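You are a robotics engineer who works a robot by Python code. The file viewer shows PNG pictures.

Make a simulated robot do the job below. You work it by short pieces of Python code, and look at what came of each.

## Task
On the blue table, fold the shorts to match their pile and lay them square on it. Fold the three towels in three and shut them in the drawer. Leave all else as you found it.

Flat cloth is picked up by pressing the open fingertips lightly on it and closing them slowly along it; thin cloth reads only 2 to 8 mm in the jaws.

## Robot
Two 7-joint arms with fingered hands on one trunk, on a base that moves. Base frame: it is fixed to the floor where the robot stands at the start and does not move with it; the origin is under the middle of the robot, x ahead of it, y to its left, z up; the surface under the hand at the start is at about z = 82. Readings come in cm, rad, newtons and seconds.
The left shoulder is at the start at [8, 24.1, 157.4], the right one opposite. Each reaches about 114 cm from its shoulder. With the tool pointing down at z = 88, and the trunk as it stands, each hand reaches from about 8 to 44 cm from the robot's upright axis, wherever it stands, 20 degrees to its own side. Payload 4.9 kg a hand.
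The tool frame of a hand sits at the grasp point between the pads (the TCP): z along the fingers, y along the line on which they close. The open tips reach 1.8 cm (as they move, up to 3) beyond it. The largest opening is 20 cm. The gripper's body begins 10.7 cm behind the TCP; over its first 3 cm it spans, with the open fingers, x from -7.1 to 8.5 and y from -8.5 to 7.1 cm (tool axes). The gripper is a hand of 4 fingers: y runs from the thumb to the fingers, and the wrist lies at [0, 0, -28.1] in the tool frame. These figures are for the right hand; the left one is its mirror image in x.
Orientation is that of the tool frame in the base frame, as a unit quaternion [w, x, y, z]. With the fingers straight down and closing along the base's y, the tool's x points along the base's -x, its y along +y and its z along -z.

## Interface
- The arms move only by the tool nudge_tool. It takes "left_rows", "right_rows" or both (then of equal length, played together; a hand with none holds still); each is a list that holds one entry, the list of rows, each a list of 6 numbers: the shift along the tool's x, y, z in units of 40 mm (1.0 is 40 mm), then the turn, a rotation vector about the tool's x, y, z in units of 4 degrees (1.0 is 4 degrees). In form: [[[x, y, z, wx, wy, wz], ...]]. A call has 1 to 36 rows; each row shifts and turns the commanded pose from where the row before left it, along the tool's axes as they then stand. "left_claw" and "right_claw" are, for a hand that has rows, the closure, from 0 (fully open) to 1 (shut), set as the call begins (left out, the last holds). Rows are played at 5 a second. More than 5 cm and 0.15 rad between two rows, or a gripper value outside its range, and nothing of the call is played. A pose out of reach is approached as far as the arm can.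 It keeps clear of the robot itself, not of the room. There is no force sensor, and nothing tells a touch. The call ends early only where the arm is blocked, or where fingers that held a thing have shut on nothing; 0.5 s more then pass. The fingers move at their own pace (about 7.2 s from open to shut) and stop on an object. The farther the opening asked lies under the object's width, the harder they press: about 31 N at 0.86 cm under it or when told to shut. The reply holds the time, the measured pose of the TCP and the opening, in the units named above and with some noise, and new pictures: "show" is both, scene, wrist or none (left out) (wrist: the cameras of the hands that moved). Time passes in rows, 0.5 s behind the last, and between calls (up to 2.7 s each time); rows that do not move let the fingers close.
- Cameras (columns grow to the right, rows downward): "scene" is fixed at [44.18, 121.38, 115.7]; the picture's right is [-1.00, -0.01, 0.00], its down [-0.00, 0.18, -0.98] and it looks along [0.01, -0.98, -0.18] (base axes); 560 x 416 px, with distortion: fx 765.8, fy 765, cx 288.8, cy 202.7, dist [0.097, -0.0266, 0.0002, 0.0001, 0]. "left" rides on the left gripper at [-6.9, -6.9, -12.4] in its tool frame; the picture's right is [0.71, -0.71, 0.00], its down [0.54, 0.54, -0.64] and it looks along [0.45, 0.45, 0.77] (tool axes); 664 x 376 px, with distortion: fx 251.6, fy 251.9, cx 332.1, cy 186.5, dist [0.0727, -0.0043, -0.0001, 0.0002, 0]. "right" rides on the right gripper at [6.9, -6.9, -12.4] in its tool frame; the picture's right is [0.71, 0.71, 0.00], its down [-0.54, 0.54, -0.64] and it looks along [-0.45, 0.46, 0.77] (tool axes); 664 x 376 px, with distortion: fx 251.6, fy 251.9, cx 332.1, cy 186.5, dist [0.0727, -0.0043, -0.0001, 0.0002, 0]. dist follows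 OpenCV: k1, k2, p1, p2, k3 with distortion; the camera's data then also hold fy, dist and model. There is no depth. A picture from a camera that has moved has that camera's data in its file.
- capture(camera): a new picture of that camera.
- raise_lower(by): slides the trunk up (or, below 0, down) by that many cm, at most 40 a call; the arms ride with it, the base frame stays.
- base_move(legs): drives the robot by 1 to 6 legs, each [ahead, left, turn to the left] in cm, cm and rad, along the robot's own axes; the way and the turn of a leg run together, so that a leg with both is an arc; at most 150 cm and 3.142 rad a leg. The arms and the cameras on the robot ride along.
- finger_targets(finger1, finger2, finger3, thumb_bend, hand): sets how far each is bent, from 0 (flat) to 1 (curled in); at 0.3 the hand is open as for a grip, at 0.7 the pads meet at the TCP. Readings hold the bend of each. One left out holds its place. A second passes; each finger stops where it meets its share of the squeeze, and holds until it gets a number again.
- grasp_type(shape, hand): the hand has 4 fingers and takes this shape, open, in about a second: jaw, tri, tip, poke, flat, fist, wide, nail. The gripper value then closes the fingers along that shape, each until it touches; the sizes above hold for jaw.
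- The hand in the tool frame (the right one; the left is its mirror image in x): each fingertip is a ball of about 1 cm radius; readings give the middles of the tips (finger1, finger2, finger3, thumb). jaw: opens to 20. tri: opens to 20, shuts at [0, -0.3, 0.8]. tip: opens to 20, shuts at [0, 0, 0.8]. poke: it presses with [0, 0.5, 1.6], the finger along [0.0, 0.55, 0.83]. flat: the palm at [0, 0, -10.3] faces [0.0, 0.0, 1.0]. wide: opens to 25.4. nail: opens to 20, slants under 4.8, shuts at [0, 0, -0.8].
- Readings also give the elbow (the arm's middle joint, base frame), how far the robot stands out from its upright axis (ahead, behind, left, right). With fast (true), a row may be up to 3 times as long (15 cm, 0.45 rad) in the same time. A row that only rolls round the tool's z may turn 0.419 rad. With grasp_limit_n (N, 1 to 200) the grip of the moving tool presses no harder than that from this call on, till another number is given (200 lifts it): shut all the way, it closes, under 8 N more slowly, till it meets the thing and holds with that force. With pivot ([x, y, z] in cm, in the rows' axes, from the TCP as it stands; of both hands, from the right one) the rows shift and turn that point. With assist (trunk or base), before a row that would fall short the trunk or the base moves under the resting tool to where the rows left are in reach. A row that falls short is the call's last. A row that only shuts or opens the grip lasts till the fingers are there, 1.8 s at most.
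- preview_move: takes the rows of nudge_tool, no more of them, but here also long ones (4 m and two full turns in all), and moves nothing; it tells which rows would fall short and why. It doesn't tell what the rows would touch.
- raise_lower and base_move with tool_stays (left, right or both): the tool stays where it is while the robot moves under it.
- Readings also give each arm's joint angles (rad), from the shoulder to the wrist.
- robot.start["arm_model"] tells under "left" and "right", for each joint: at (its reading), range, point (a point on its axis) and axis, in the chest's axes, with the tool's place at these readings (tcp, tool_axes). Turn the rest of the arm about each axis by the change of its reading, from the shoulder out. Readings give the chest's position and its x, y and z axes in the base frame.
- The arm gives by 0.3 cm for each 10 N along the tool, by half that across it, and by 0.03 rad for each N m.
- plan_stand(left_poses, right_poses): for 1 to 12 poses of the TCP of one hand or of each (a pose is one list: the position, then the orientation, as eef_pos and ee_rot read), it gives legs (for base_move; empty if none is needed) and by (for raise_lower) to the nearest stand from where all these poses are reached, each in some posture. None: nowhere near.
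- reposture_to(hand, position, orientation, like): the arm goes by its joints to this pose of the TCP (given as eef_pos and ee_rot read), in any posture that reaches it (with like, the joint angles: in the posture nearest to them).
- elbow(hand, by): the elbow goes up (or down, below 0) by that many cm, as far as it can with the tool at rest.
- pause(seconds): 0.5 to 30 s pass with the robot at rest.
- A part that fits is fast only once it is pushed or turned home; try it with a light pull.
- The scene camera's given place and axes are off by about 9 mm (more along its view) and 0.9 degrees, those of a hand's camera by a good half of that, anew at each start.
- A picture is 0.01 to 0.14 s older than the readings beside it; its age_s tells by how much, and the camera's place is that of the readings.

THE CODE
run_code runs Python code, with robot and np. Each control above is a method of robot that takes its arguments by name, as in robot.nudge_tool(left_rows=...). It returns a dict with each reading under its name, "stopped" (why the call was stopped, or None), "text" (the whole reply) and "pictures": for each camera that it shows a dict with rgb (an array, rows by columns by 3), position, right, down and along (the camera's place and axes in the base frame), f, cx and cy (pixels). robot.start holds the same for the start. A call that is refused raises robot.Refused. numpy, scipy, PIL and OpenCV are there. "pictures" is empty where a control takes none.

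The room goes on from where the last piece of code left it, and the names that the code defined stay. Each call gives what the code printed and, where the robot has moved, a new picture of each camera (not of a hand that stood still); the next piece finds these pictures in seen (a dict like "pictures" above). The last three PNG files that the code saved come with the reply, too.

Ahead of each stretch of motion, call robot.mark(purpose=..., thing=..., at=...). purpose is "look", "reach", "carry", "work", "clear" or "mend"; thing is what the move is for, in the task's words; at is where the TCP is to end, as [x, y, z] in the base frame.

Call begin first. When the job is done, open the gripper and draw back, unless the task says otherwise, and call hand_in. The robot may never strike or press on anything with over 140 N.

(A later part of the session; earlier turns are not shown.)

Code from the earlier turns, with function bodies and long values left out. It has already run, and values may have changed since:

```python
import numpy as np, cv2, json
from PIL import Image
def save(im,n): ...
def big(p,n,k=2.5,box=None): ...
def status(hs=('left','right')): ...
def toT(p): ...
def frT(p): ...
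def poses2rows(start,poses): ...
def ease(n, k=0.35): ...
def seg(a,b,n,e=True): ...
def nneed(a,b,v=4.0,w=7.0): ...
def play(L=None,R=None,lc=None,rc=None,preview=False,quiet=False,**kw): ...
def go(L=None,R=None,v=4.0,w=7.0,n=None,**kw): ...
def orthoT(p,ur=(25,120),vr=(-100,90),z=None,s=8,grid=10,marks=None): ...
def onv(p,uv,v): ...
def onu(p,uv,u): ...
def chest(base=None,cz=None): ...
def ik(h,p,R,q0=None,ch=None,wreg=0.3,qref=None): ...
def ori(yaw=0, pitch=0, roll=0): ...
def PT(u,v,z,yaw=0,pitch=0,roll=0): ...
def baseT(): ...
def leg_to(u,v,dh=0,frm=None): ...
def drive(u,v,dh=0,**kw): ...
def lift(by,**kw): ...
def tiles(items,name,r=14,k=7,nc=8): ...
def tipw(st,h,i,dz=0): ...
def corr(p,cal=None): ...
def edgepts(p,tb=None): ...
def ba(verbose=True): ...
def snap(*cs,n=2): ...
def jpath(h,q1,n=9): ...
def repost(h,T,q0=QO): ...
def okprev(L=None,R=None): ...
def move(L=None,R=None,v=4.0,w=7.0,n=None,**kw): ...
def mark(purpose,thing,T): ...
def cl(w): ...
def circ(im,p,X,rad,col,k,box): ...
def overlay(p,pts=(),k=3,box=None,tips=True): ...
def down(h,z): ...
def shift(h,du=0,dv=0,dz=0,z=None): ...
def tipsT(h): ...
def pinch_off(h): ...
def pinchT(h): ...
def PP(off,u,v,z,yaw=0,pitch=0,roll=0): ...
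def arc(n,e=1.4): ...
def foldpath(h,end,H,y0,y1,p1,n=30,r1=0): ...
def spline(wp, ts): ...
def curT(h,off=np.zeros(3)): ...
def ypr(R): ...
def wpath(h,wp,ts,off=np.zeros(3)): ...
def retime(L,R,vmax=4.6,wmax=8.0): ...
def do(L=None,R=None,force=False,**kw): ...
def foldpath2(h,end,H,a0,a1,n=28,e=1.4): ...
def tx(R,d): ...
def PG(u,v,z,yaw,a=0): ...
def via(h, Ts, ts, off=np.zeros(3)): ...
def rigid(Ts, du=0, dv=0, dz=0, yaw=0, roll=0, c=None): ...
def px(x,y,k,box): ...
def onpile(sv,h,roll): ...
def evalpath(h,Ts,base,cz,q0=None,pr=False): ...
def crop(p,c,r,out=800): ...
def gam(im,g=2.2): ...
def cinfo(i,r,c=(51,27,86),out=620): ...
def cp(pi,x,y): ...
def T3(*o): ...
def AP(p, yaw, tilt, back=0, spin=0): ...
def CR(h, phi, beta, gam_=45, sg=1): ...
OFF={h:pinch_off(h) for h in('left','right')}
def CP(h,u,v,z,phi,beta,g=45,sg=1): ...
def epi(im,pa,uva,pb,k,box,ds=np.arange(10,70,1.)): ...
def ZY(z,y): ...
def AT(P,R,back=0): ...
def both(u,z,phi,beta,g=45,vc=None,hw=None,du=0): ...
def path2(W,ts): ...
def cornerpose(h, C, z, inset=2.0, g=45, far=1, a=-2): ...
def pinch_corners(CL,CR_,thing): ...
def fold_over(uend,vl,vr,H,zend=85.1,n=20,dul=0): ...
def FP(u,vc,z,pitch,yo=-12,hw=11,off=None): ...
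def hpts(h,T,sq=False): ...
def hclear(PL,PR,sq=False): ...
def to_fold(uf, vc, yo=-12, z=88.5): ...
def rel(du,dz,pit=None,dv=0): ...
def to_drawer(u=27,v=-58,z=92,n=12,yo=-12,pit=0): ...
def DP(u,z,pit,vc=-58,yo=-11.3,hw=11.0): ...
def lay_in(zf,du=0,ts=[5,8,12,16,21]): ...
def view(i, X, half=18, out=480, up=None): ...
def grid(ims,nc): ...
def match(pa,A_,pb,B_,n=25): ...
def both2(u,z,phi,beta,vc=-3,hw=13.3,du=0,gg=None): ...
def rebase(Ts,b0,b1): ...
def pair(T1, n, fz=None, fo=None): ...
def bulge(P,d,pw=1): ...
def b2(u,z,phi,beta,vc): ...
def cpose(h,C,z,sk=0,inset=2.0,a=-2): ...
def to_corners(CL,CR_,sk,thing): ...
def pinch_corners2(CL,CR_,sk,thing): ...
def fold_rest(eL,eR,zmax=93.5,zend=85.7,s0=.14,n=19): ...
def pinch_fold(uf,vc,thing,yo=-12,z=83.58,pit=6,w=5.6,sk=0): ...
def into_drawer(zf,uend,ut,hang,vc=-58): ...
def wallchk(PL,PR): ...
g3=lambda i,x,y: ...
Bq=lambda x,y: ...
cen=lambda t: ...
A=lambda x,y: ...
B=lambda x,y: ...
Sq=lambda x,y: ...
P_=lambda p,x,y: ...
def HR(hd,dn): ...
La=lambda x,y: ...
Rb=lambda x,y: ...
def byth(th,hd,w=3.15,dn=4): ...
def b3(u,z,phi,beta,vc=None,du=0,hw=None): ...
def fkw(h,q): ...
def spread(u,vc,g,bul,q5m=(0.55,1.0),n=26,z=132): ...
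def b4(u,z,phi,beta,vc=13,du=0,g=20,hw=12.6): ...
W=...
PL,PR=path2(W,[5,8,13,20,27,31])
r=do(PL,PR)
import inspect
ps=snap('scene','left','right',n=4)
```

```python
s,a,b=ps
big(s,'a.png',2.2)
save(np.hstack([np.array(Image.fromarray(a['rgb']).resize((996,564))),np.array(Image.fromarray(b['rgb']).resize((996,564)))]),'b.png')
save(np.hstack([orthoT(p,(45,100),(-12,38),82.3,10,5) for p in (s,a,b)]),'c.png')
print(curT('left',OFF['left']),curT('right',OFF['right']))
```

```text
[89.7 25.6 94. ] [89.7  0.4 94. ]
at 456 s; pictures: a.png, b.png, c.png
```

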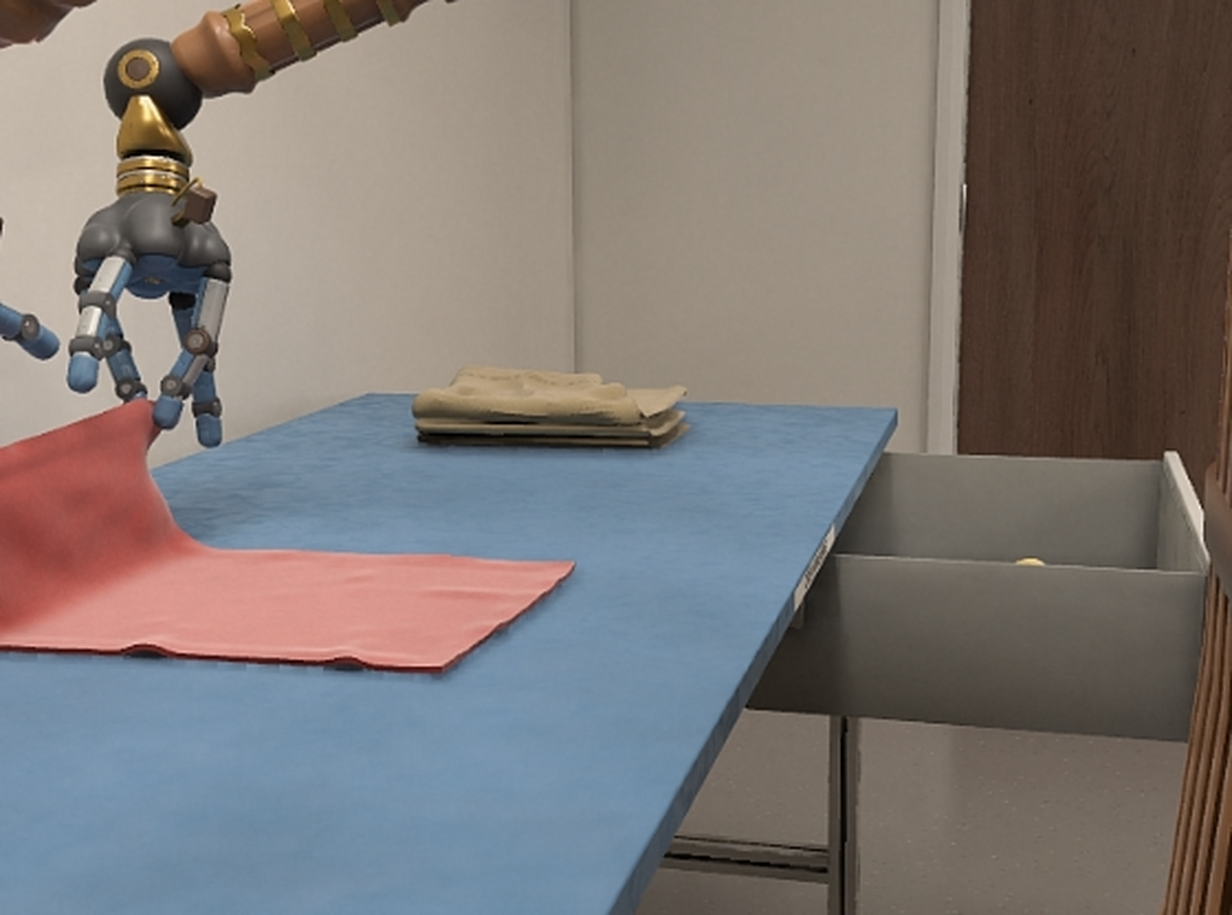

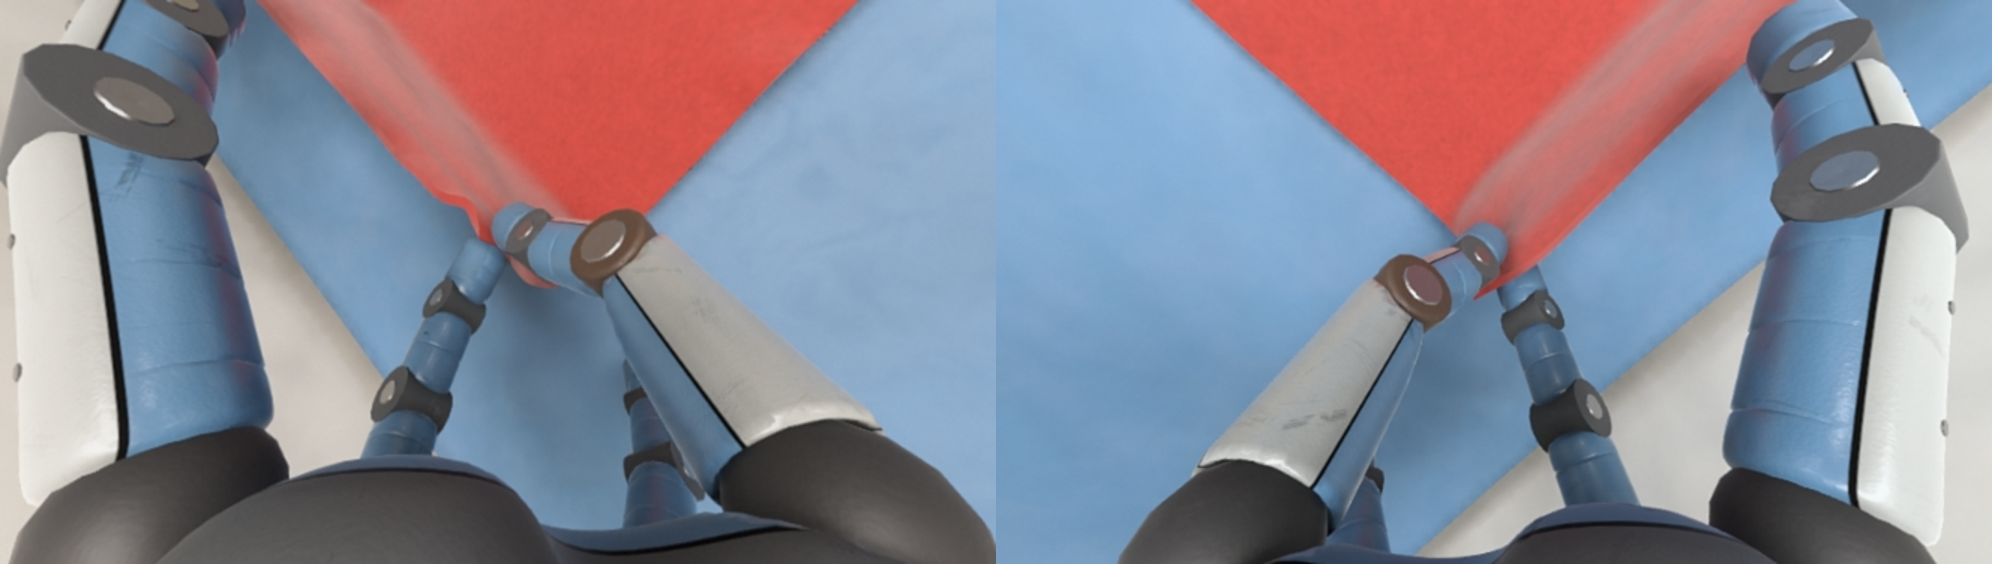

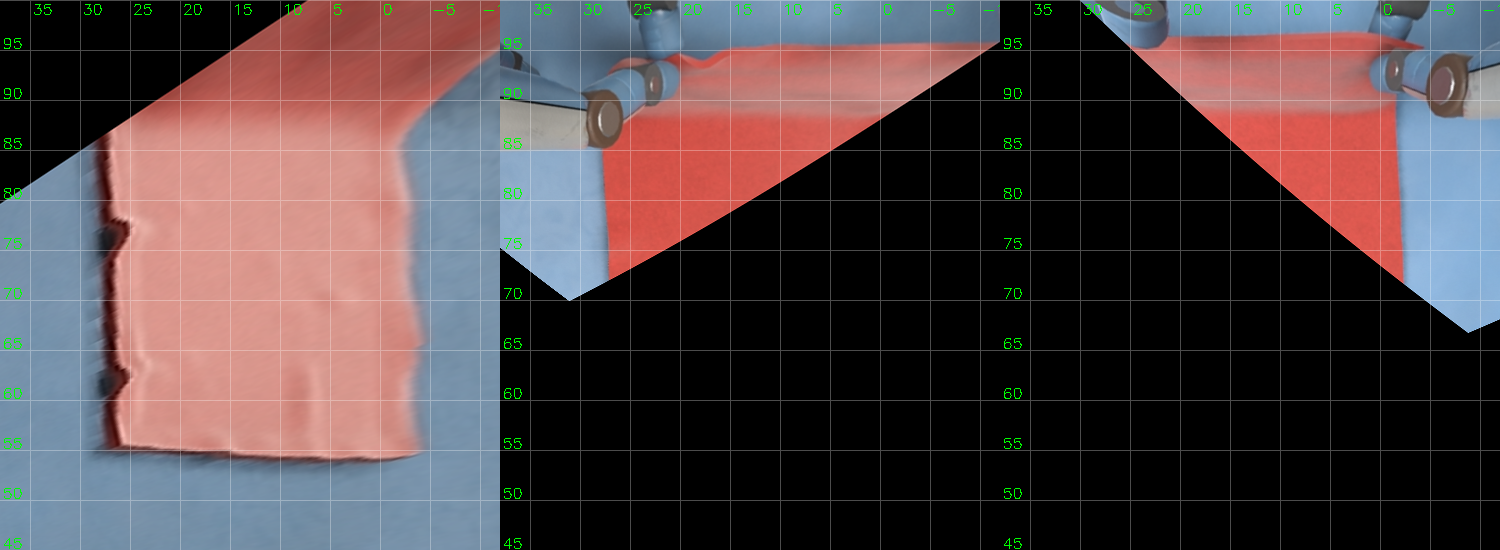

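```python
W=[b4(89,92.2,15,17),b4(84.5,90.4,48,36,vc=12.9),b4(79.5,88.1,76,56,vc=12.7),b4(74.6,85.2,90,65,vc=12.5)]
PL,PR=path2(W,[4,9,14,19])
print(hclear(PL,PR,True))
for h,P in(('left',PL),('right',PR)):
    print(h,[round(float((hpts(h,T,True)[0][:,2]-hpts(h,T,True)[1]).min()),1) for T in P])
    print(evalpath(h,P,baseT(),152.4))
print(okprev(*retime(PL,PR)), len(retime(PL,PR)[0]))
```

```text
[4.7 4.7 4.7 4.7 4.6 4.6 4.6 4.6 4.7 4.6 4.6 4.5 4.6 4.6 4.6 4.6 4.6 4.6 4.6]
left [85.1, 84.7, 84.3, 83.9, 83.9, 84.0, 84.1, 84.2, 84.4, 84.6, 84.8, 85.0, 85.2, 85.4, 85.1, 84.6, 84.0, 83.3, 82.7]
(np.float64(0.22), np.float64(0.1))
right [89.0, 88.5, 88.1, 87.8, 87.6, 87.5, 87.4, 87.3, 87.2, 87.1, 87.0, 86.9, 86.7, 86.1, 85.5, 84.9, 84.3, 83.6, 83.0]
(np.float64(0.59), np.float64(0.0))
True 19
at 456 s; pictures: scene
```

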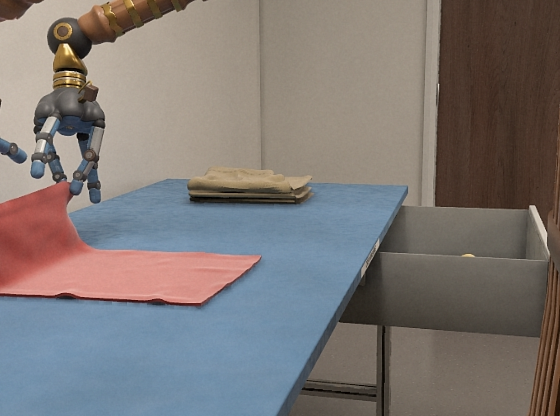

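```python
mark('work','red towel',PR[-1])
r=do(PL,PR)
s,a,b=snap('scene','left','right',n=3)
big(s,'a.png',5,(0,170,290,320))
save(np.hstack([orthoT(p,(45,100),(-12,38),82.8,10,5) for p in (s,a,b)]),'c.png')
print(tipsT('left'),tipsT('right'))
```

```text
left pos [77.71  9.22 86.08] T [74.05 25.3  86.08] err [-0.15 -0.08 -0.02] rot err deg 0.4 w 0.0 q [0.733, 0.929, -1.93, 1.634, 0.681, -0.925, 0.459] elbow [57.2, 56.2, 124.4]
right pos [ 72.5  -15.61  86.49] T [74.16 -0.07 86.49] err [-0.14  0.14  0.11] rot err deg 0.1 w 0.0 q [0.935, 1.229, -2.231, 1.752, 0.607, -0.752, 1.018] elbow [35.49, -41.3, 134.9]
t 460.3 stopped None base [12.14, 20.15, -0.201] chest [12.95, 19.76, 152.34]
[[75.24, 24.48, 85.56], [73.77, 25.62, 84.8]] [[75.28, 0.32, 85.74], [73.67, -0.29, 84.97]]
at 460 s; pictures: scene, right, left, a.png, c.png
```

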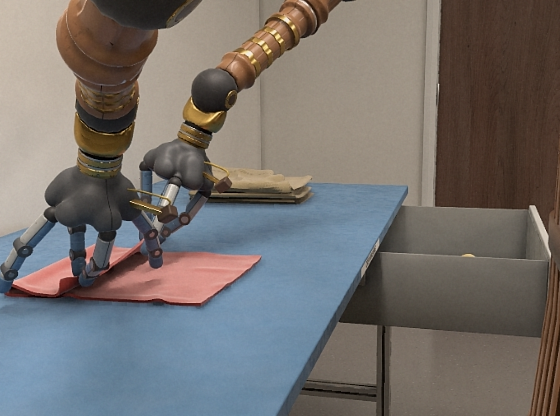

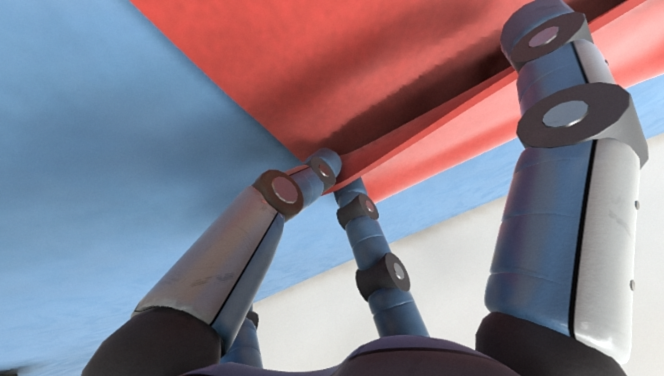

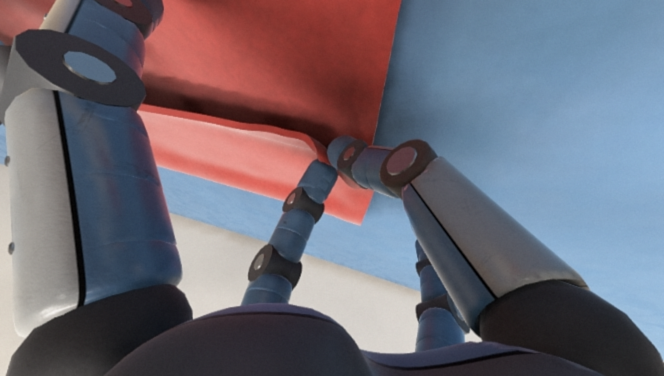

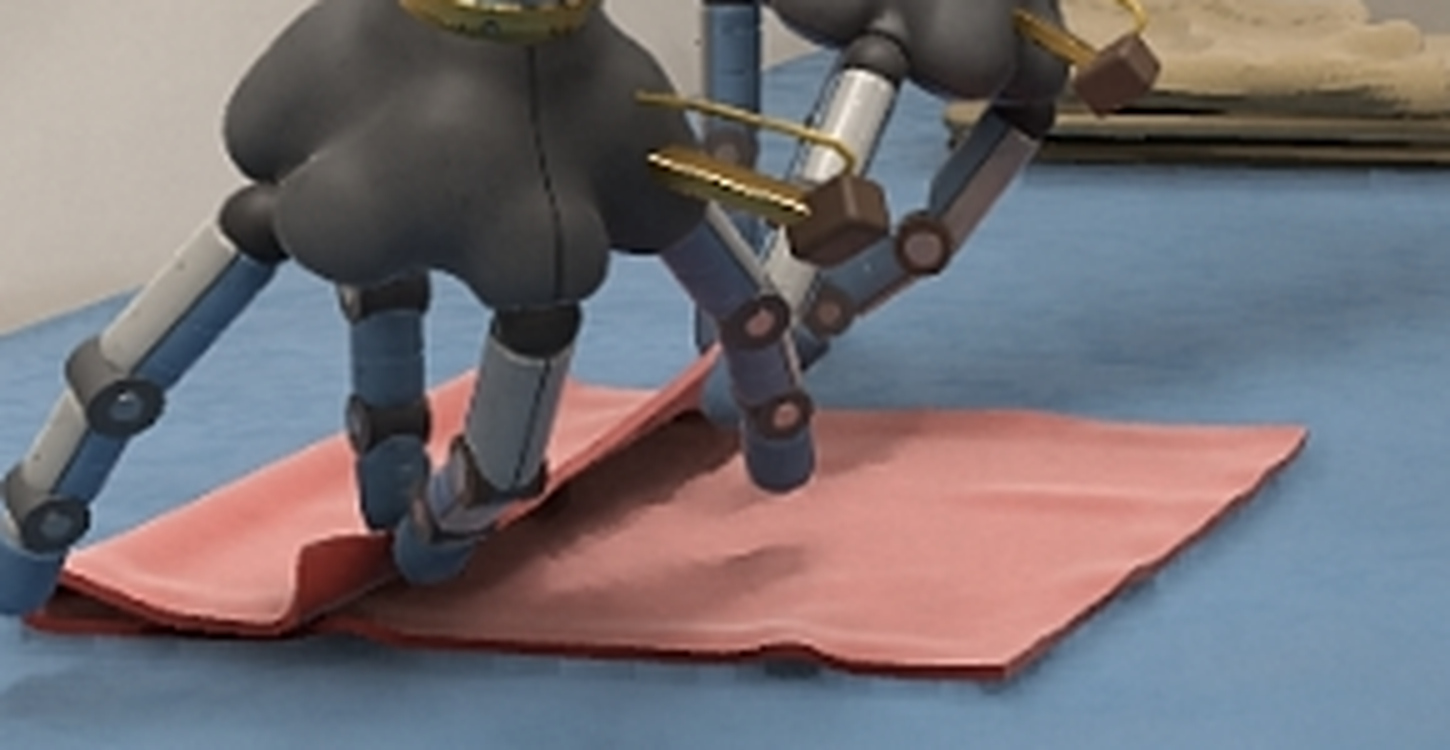

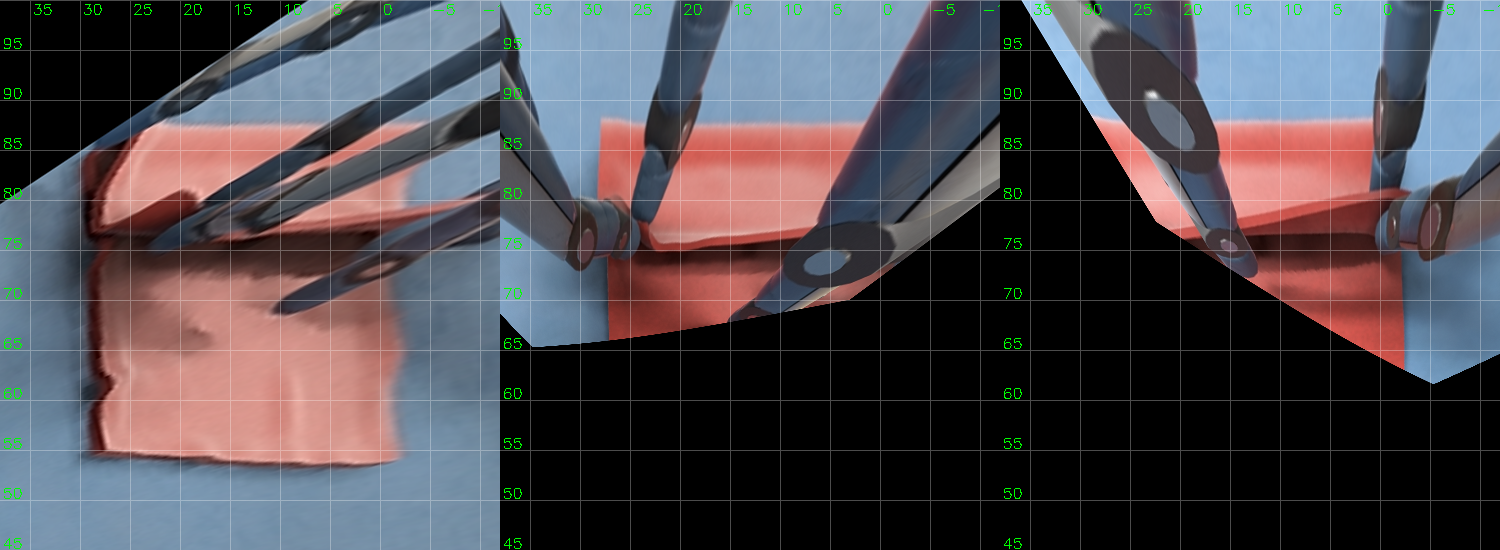

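```python
save(np.hstack([overlay(a,[],4,(230,70,450,250),False),overlay(b,[],4,(214,70,434,250),False)]),'a.png')
big(s,'b.png',10,(0,230,150,310))
k=5;box=(0,170,290,320)
for n,xy in dict(fold_lo=(25,625),fold_hi=(65,570),sag=(285,630),corner=(303,548),nearL=(1005,672)).items():
    print(n,[onv(s,[px(*xy,k,box)],v)[0].round(1).tolist() for v in (26,27.5)])
```

```text
fold_lo [[86.8, 26.0, 81.7], [85.7, 27.5, 82.2]]
fold_hi [[85.3, 26.0, 83.5], [84.3, 27.5, 84.0]]
sag [[78.2, 26.0, 82.0], [77.3, 27.5, 82.5]]
corner [[77.4, 26.0, 84.6], [76.6, 27.5, 85.1]]
nearL [[55.4, 26.0, 82.1], [54.9, 27.5, 82.6]]
at 460 s; pictures: a.png, b.png
```

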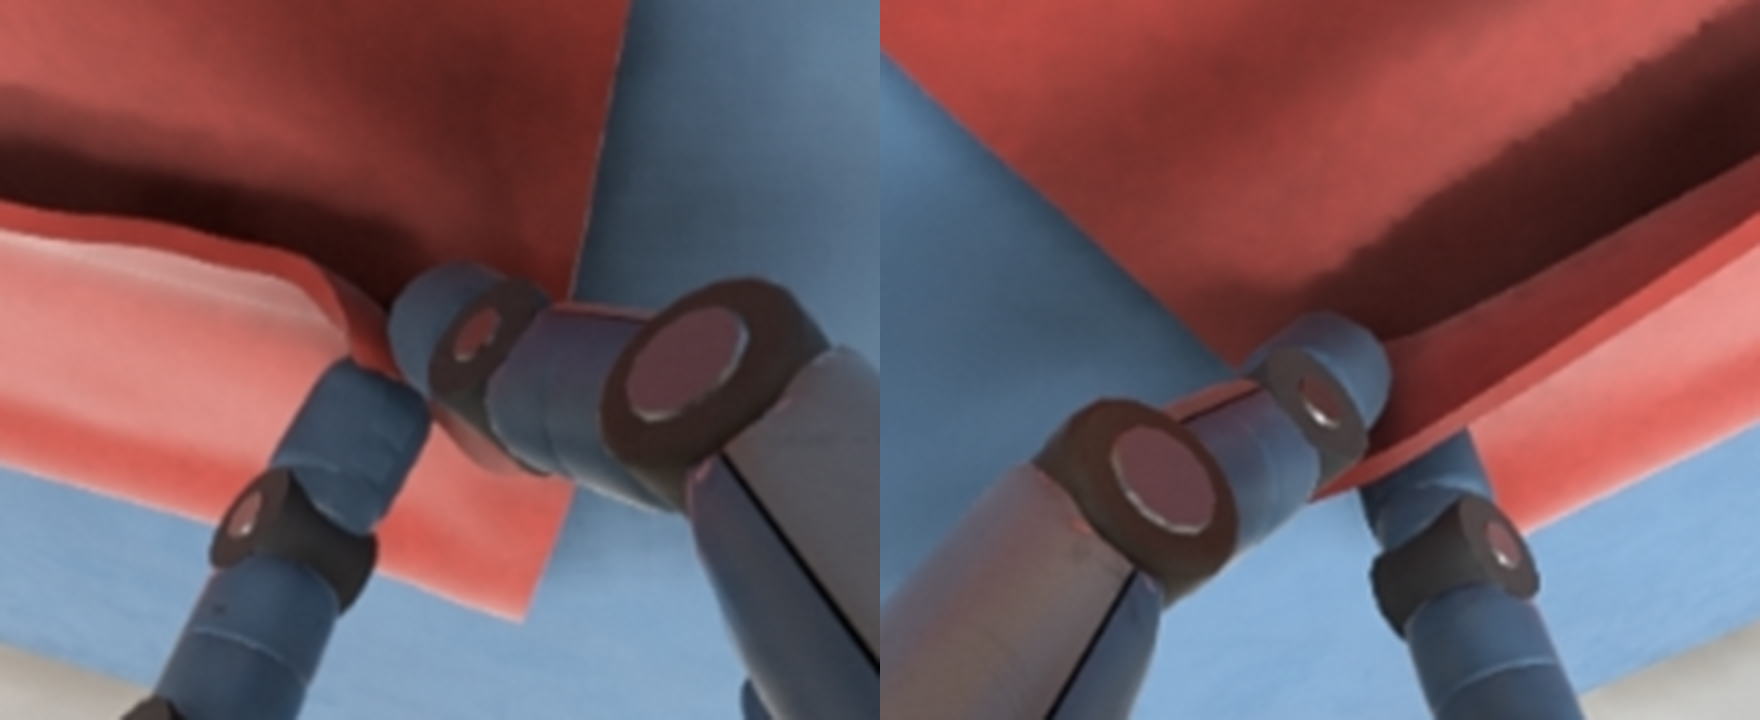

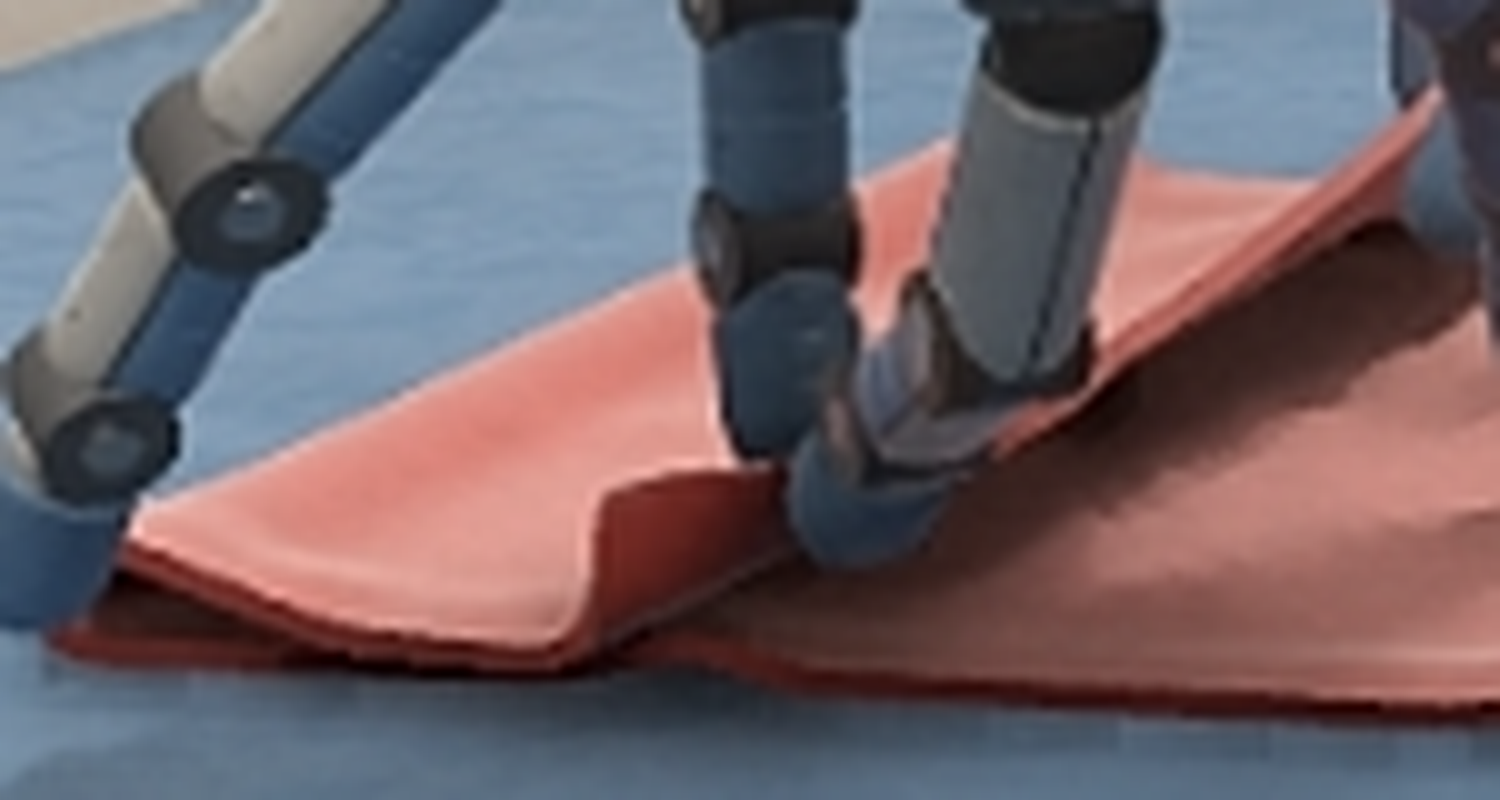

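```python
TL=shift('left',du=-1.6,dz=-.2);TR=shift('right',du=-.7,dz=-.3)
mark('work','red towel',TR)
r=move(TL,TR,n=4)
s,a,b=snap('scene','left','right',n=3)
big(s,'b.png',10,(0,230,150,310))
save(np.hstack([orthoT(p,(45,100),(-12,38),82.4,10,5) for p in (s,a,b)]),'c.png')
```

```text
left pos [76.19  9.56 85.95] T [72.49 25.32 85.95] err [-0.1  -0.07  0.05] rot err deg 0.3 w 0.0 q [0.761, 0.915, -1.953, 1.672, 0.648, -0.941, 0.48] elbow [56.4, 56.9, 123.9]
right pos [ 71.8  -15.53  86.2 ] T [73.46 -0.13 86.2 ] err [-0.16  0.07  0.12] rot err deg 0.1 w 0.0 q [0.941, 1.229, -2.246, 1.763, 0.586, -0.752, 1.038] elbow [35.3, -41.4, 134.9]
t 461.3 stopped None base [12.15, 20.15, -0.201] chest [12.96, 19.76, 152.37]
at 461 s; pictures: scene, right, left, b.png, c.png
```

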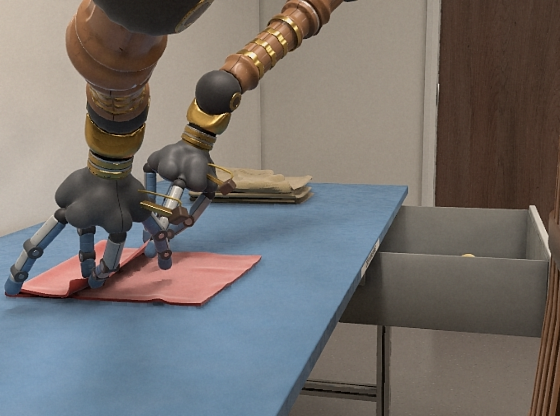

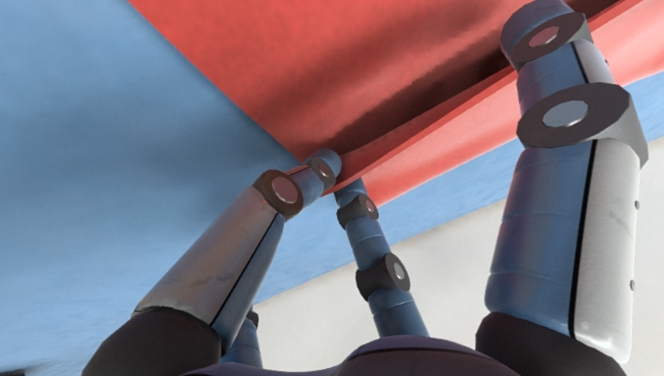

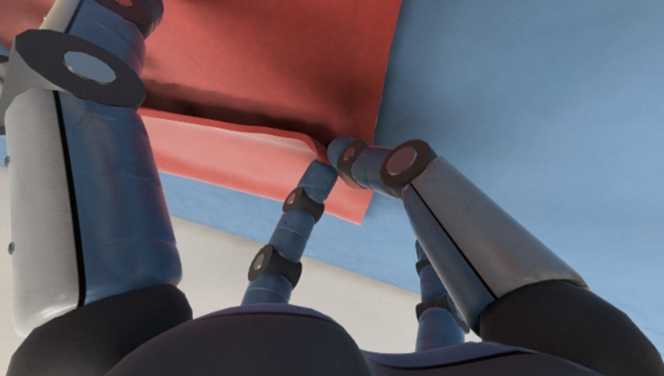

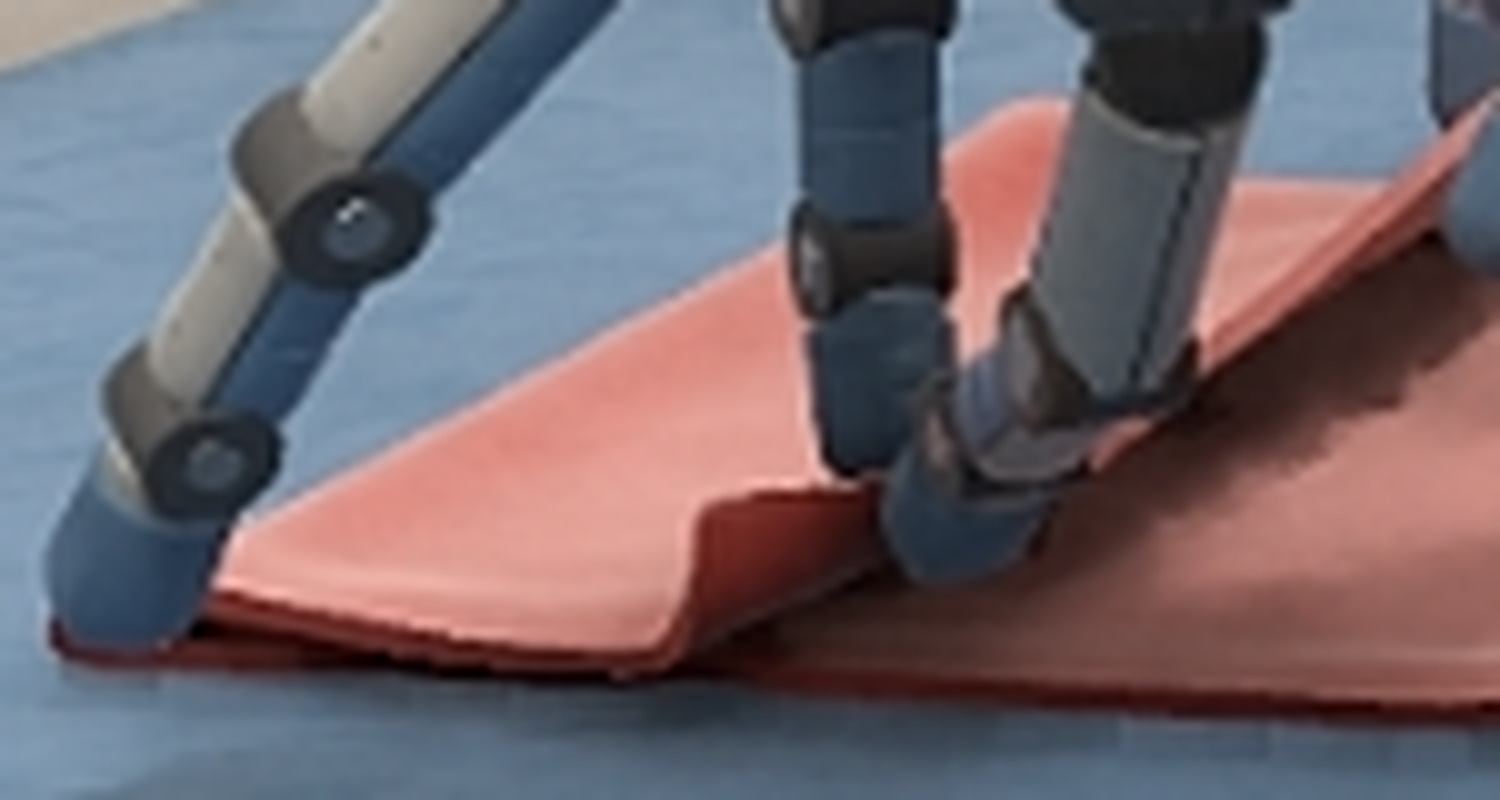

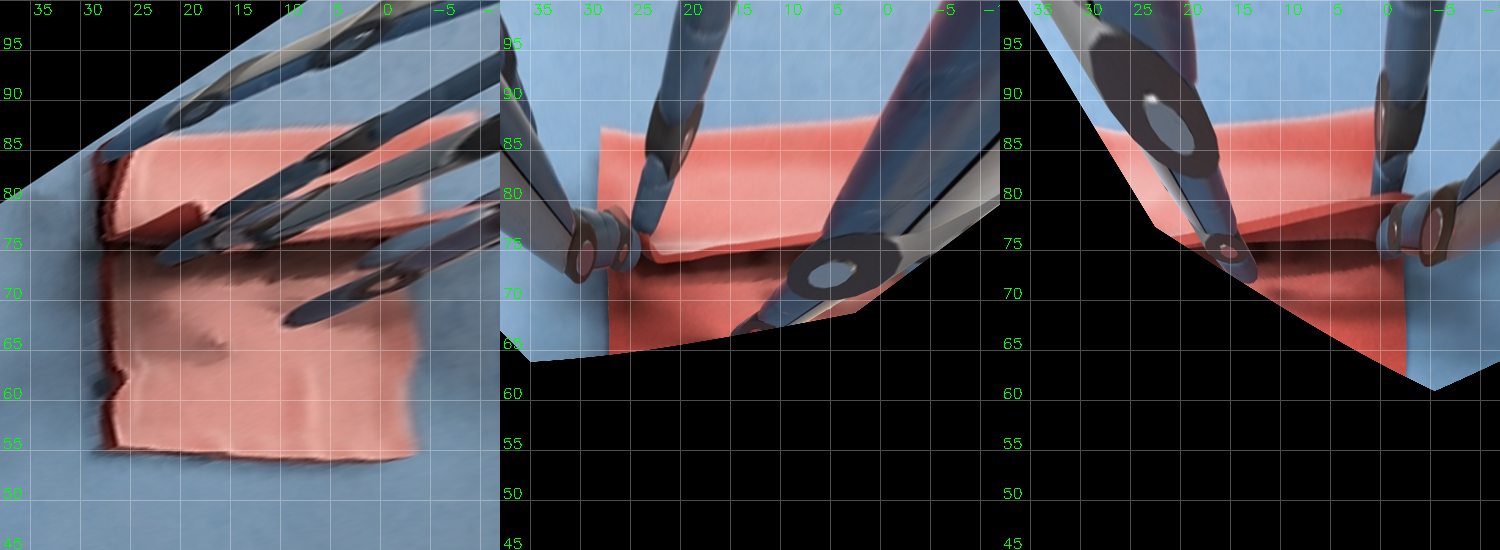

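```python
CL=(55.3,27.0);CRr=(54.3,-3.0);sk=1
P=[]
for h,C in(('left',CL),('right',CRr)):
    P.append(via(h,[shift(h,du=-.8,dz=1.0),shift(h,du=-2.4,dz=3.6),cpose(h,C,89,sk,2.1,-2.5)],[6,9,17]))
print(hclear(*P).min()); mark('reach','red towel',P[1][-1])
r=do(*P,lc=cl(4.6),rc=cl(4.6))
s,a,b=snap('scene','left','right',n=3)
big(s,'a.png',5,(0,170,290,320))
save(np.hstack([orthoT(p,(45,100),(-12,38),82.4,10,5) for p in (s,a,b)]),'c.png')
```

```text
1.7
left pos [60.78 12.99 88.92] T [56.71 25.44 88.92] err [-0.12 -0.08 -0.08] rot err deg 0.1 w 4.69 q [0.674, 0.965, -2.004, 1.906, 0.824, -1.396, 0.651] elbow [58.7, 54.8, 125.6]
right pos [ 54.11 -13.11  89.1 ] T [55.66 -1.48 89.1 ] err [-0.1   0.03  0.1 ] rot err deg 0.4 w 4.78 q [0.902, 1.408, -2.37, 2.042, 0.946, -0.948, 0.614] elbow [37.4, -43.0, 142.3]
t 466.0 stopped None base [12.14, 20.15, -0.201] chest [12.97, 19.77, 152.45]
at 466 s; pictures: scene, right, left, a.png, c.png
```

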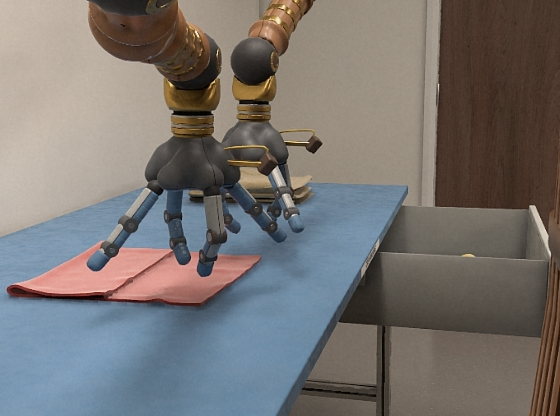

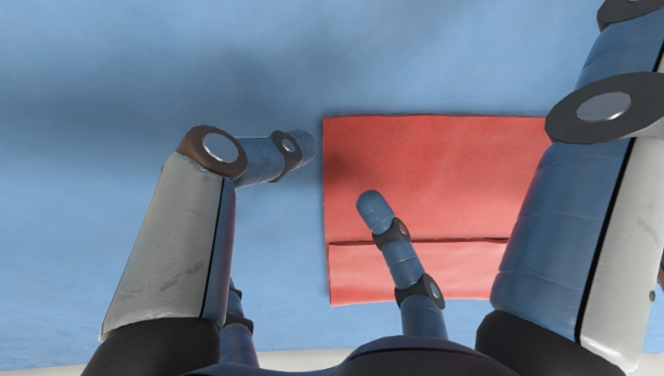

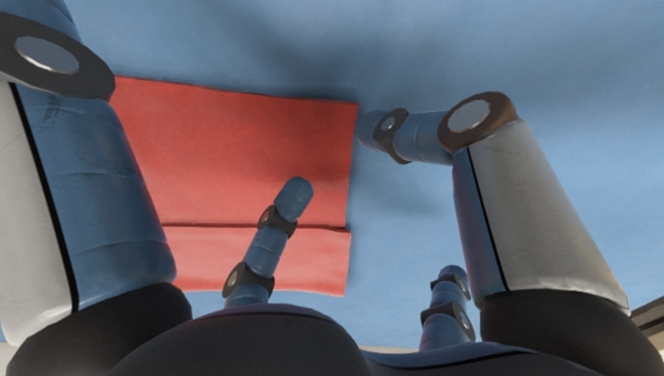

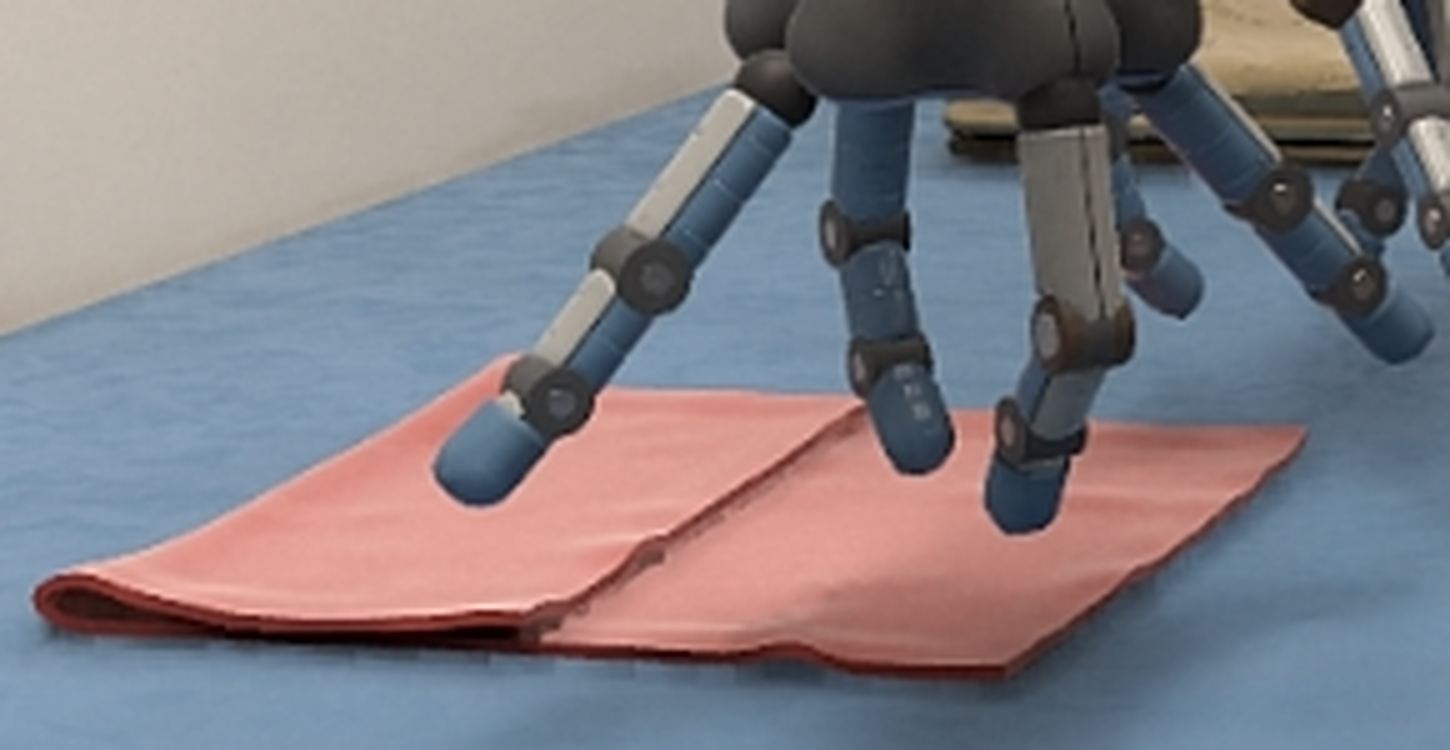

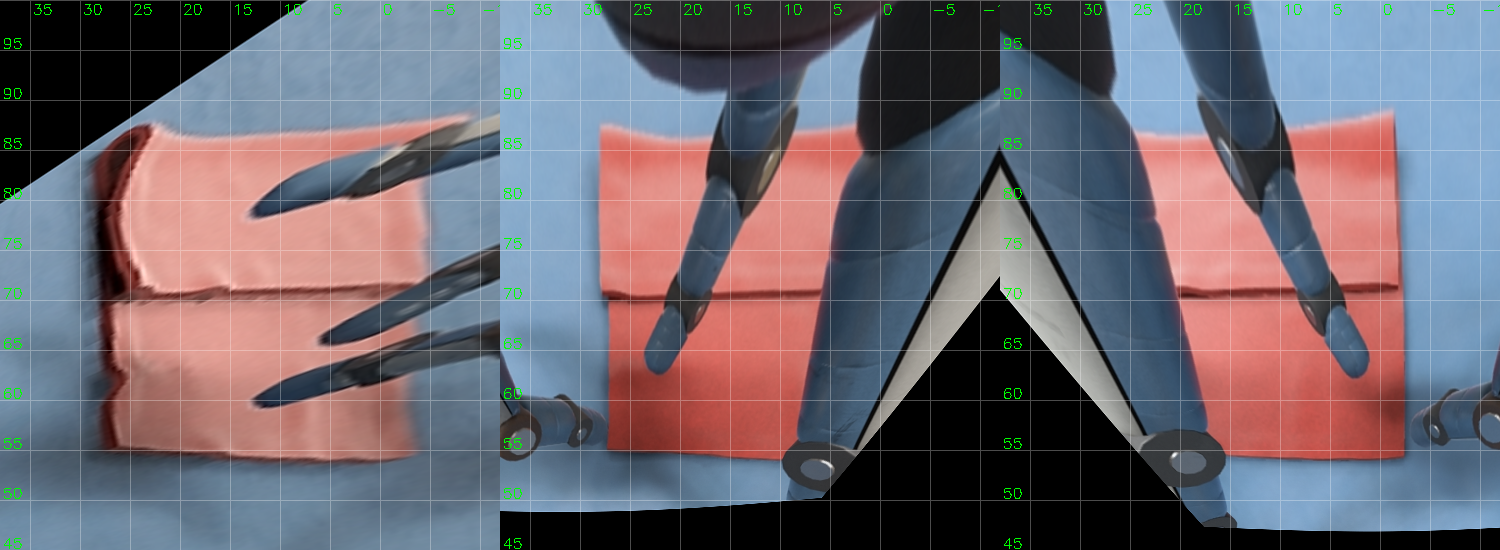

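```python
save(np.hstack([orthoT(a,(50,76),(17,33),82.35,30,2),orthoT(b,(50,76),(-8,8),82.35,30,2)]),'c.png')
```

```text
at 466 s; pictures: c.png
```

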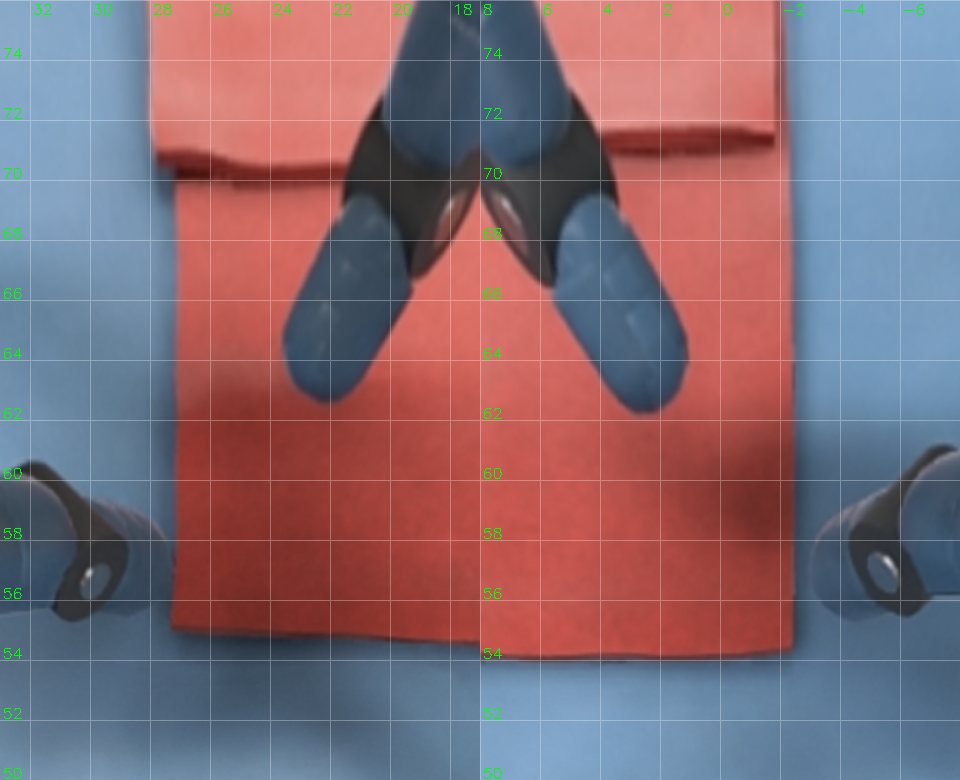

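```python
CL=(55.1,27.25);CRr=(54.35,-2.4);sk=1
TL=cpose('left',CL,83.87,sk,2.1,-2.5);TR=cpose('right',CRr,83.87,sk,2.1,-2.5)
Pq=[seg(T,(T[0]+T[1][:,1]*1.9,T[1]),7,False) for T in(TL,TR)]
print(hclear([TL]+Pq[0],[TR]+Pq[1]))
for T in (TL,Pq[0][-1]): print(toT(T[0]).round(2))
```

```text
[3.8 3.4 3.  2.6 2.3 1.9 1.5 1.2]
[56.61 25.79 83.87]
[57.98 24.47 83.95]
at 466 s; pictures: none, as the robot has not moved
```

```python
mark('reach','red towel',Pq[1][-1])
r=move(TL,TR,n=7,quiet=True); print(tipsT('left'),tipsT('right'))
r=play(Pq[0]+[Pq[0][-1]]*4,Pq[1]+[Pq[1][-1]]*4,lc=1,rc=1)
print(tipsT('left'),tipsT('right'))
for h in OFF: OFF[h]=pinch_off(h)
s,a,b=snap('scene','left','right',n=2)
save(np.hstack([overlay(a,[],4,(230,70,450,240),False),overlay(b,[],4,(214,70,434,240),False)]),'a.png')
big(s,'b.png',6,(100,190,340,320))
print(curT('left',OFF['left']),curT('right',OFF['right']))
```

```text
[[58.93, 23.48, 83.43], [54.15, 27.99, 83.1]] [[57.92, 1.49, 83.33], [53.42, -3.21, 83.13]]
left pos [61.7 11.7 84.3] T [57.88 24.37 84.3 ] err [-0.12 -0.08  0.35] rot err deg 0.3 w 0.0 q [0.628, 0.923, -2.014, 1.778, 0.796, -1.318, 0.618] elbow [58.2, 52.8, 123.9]
right pos [ 55.84 -11.46  84.18] T [57.    0.5  84.18] err [-0.12  0.05  0.23] rot err deg 0.3 w 0.0 q [0.887, 1.274, -2.346, 1.913, 0.913, -0.974, 0.552] elbow [37.2, -41.0, 136.5]
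t 470.5 stopped None base [12.15, 20.15, -0.201] chest [12.85, 19.78, 152.3]
[[58.44, 23.85, 83.28], [57.46, 24.69, 83.36]] [[57.79, 1.16, 83.36], [56.37, -0.17, 83.21]]
[58.04349754 24.37274337 82.97208579] [57.20806663  0.47324125 83.05938297]
at 470 s; pictures: scene, right, left, a.png, b.png
```

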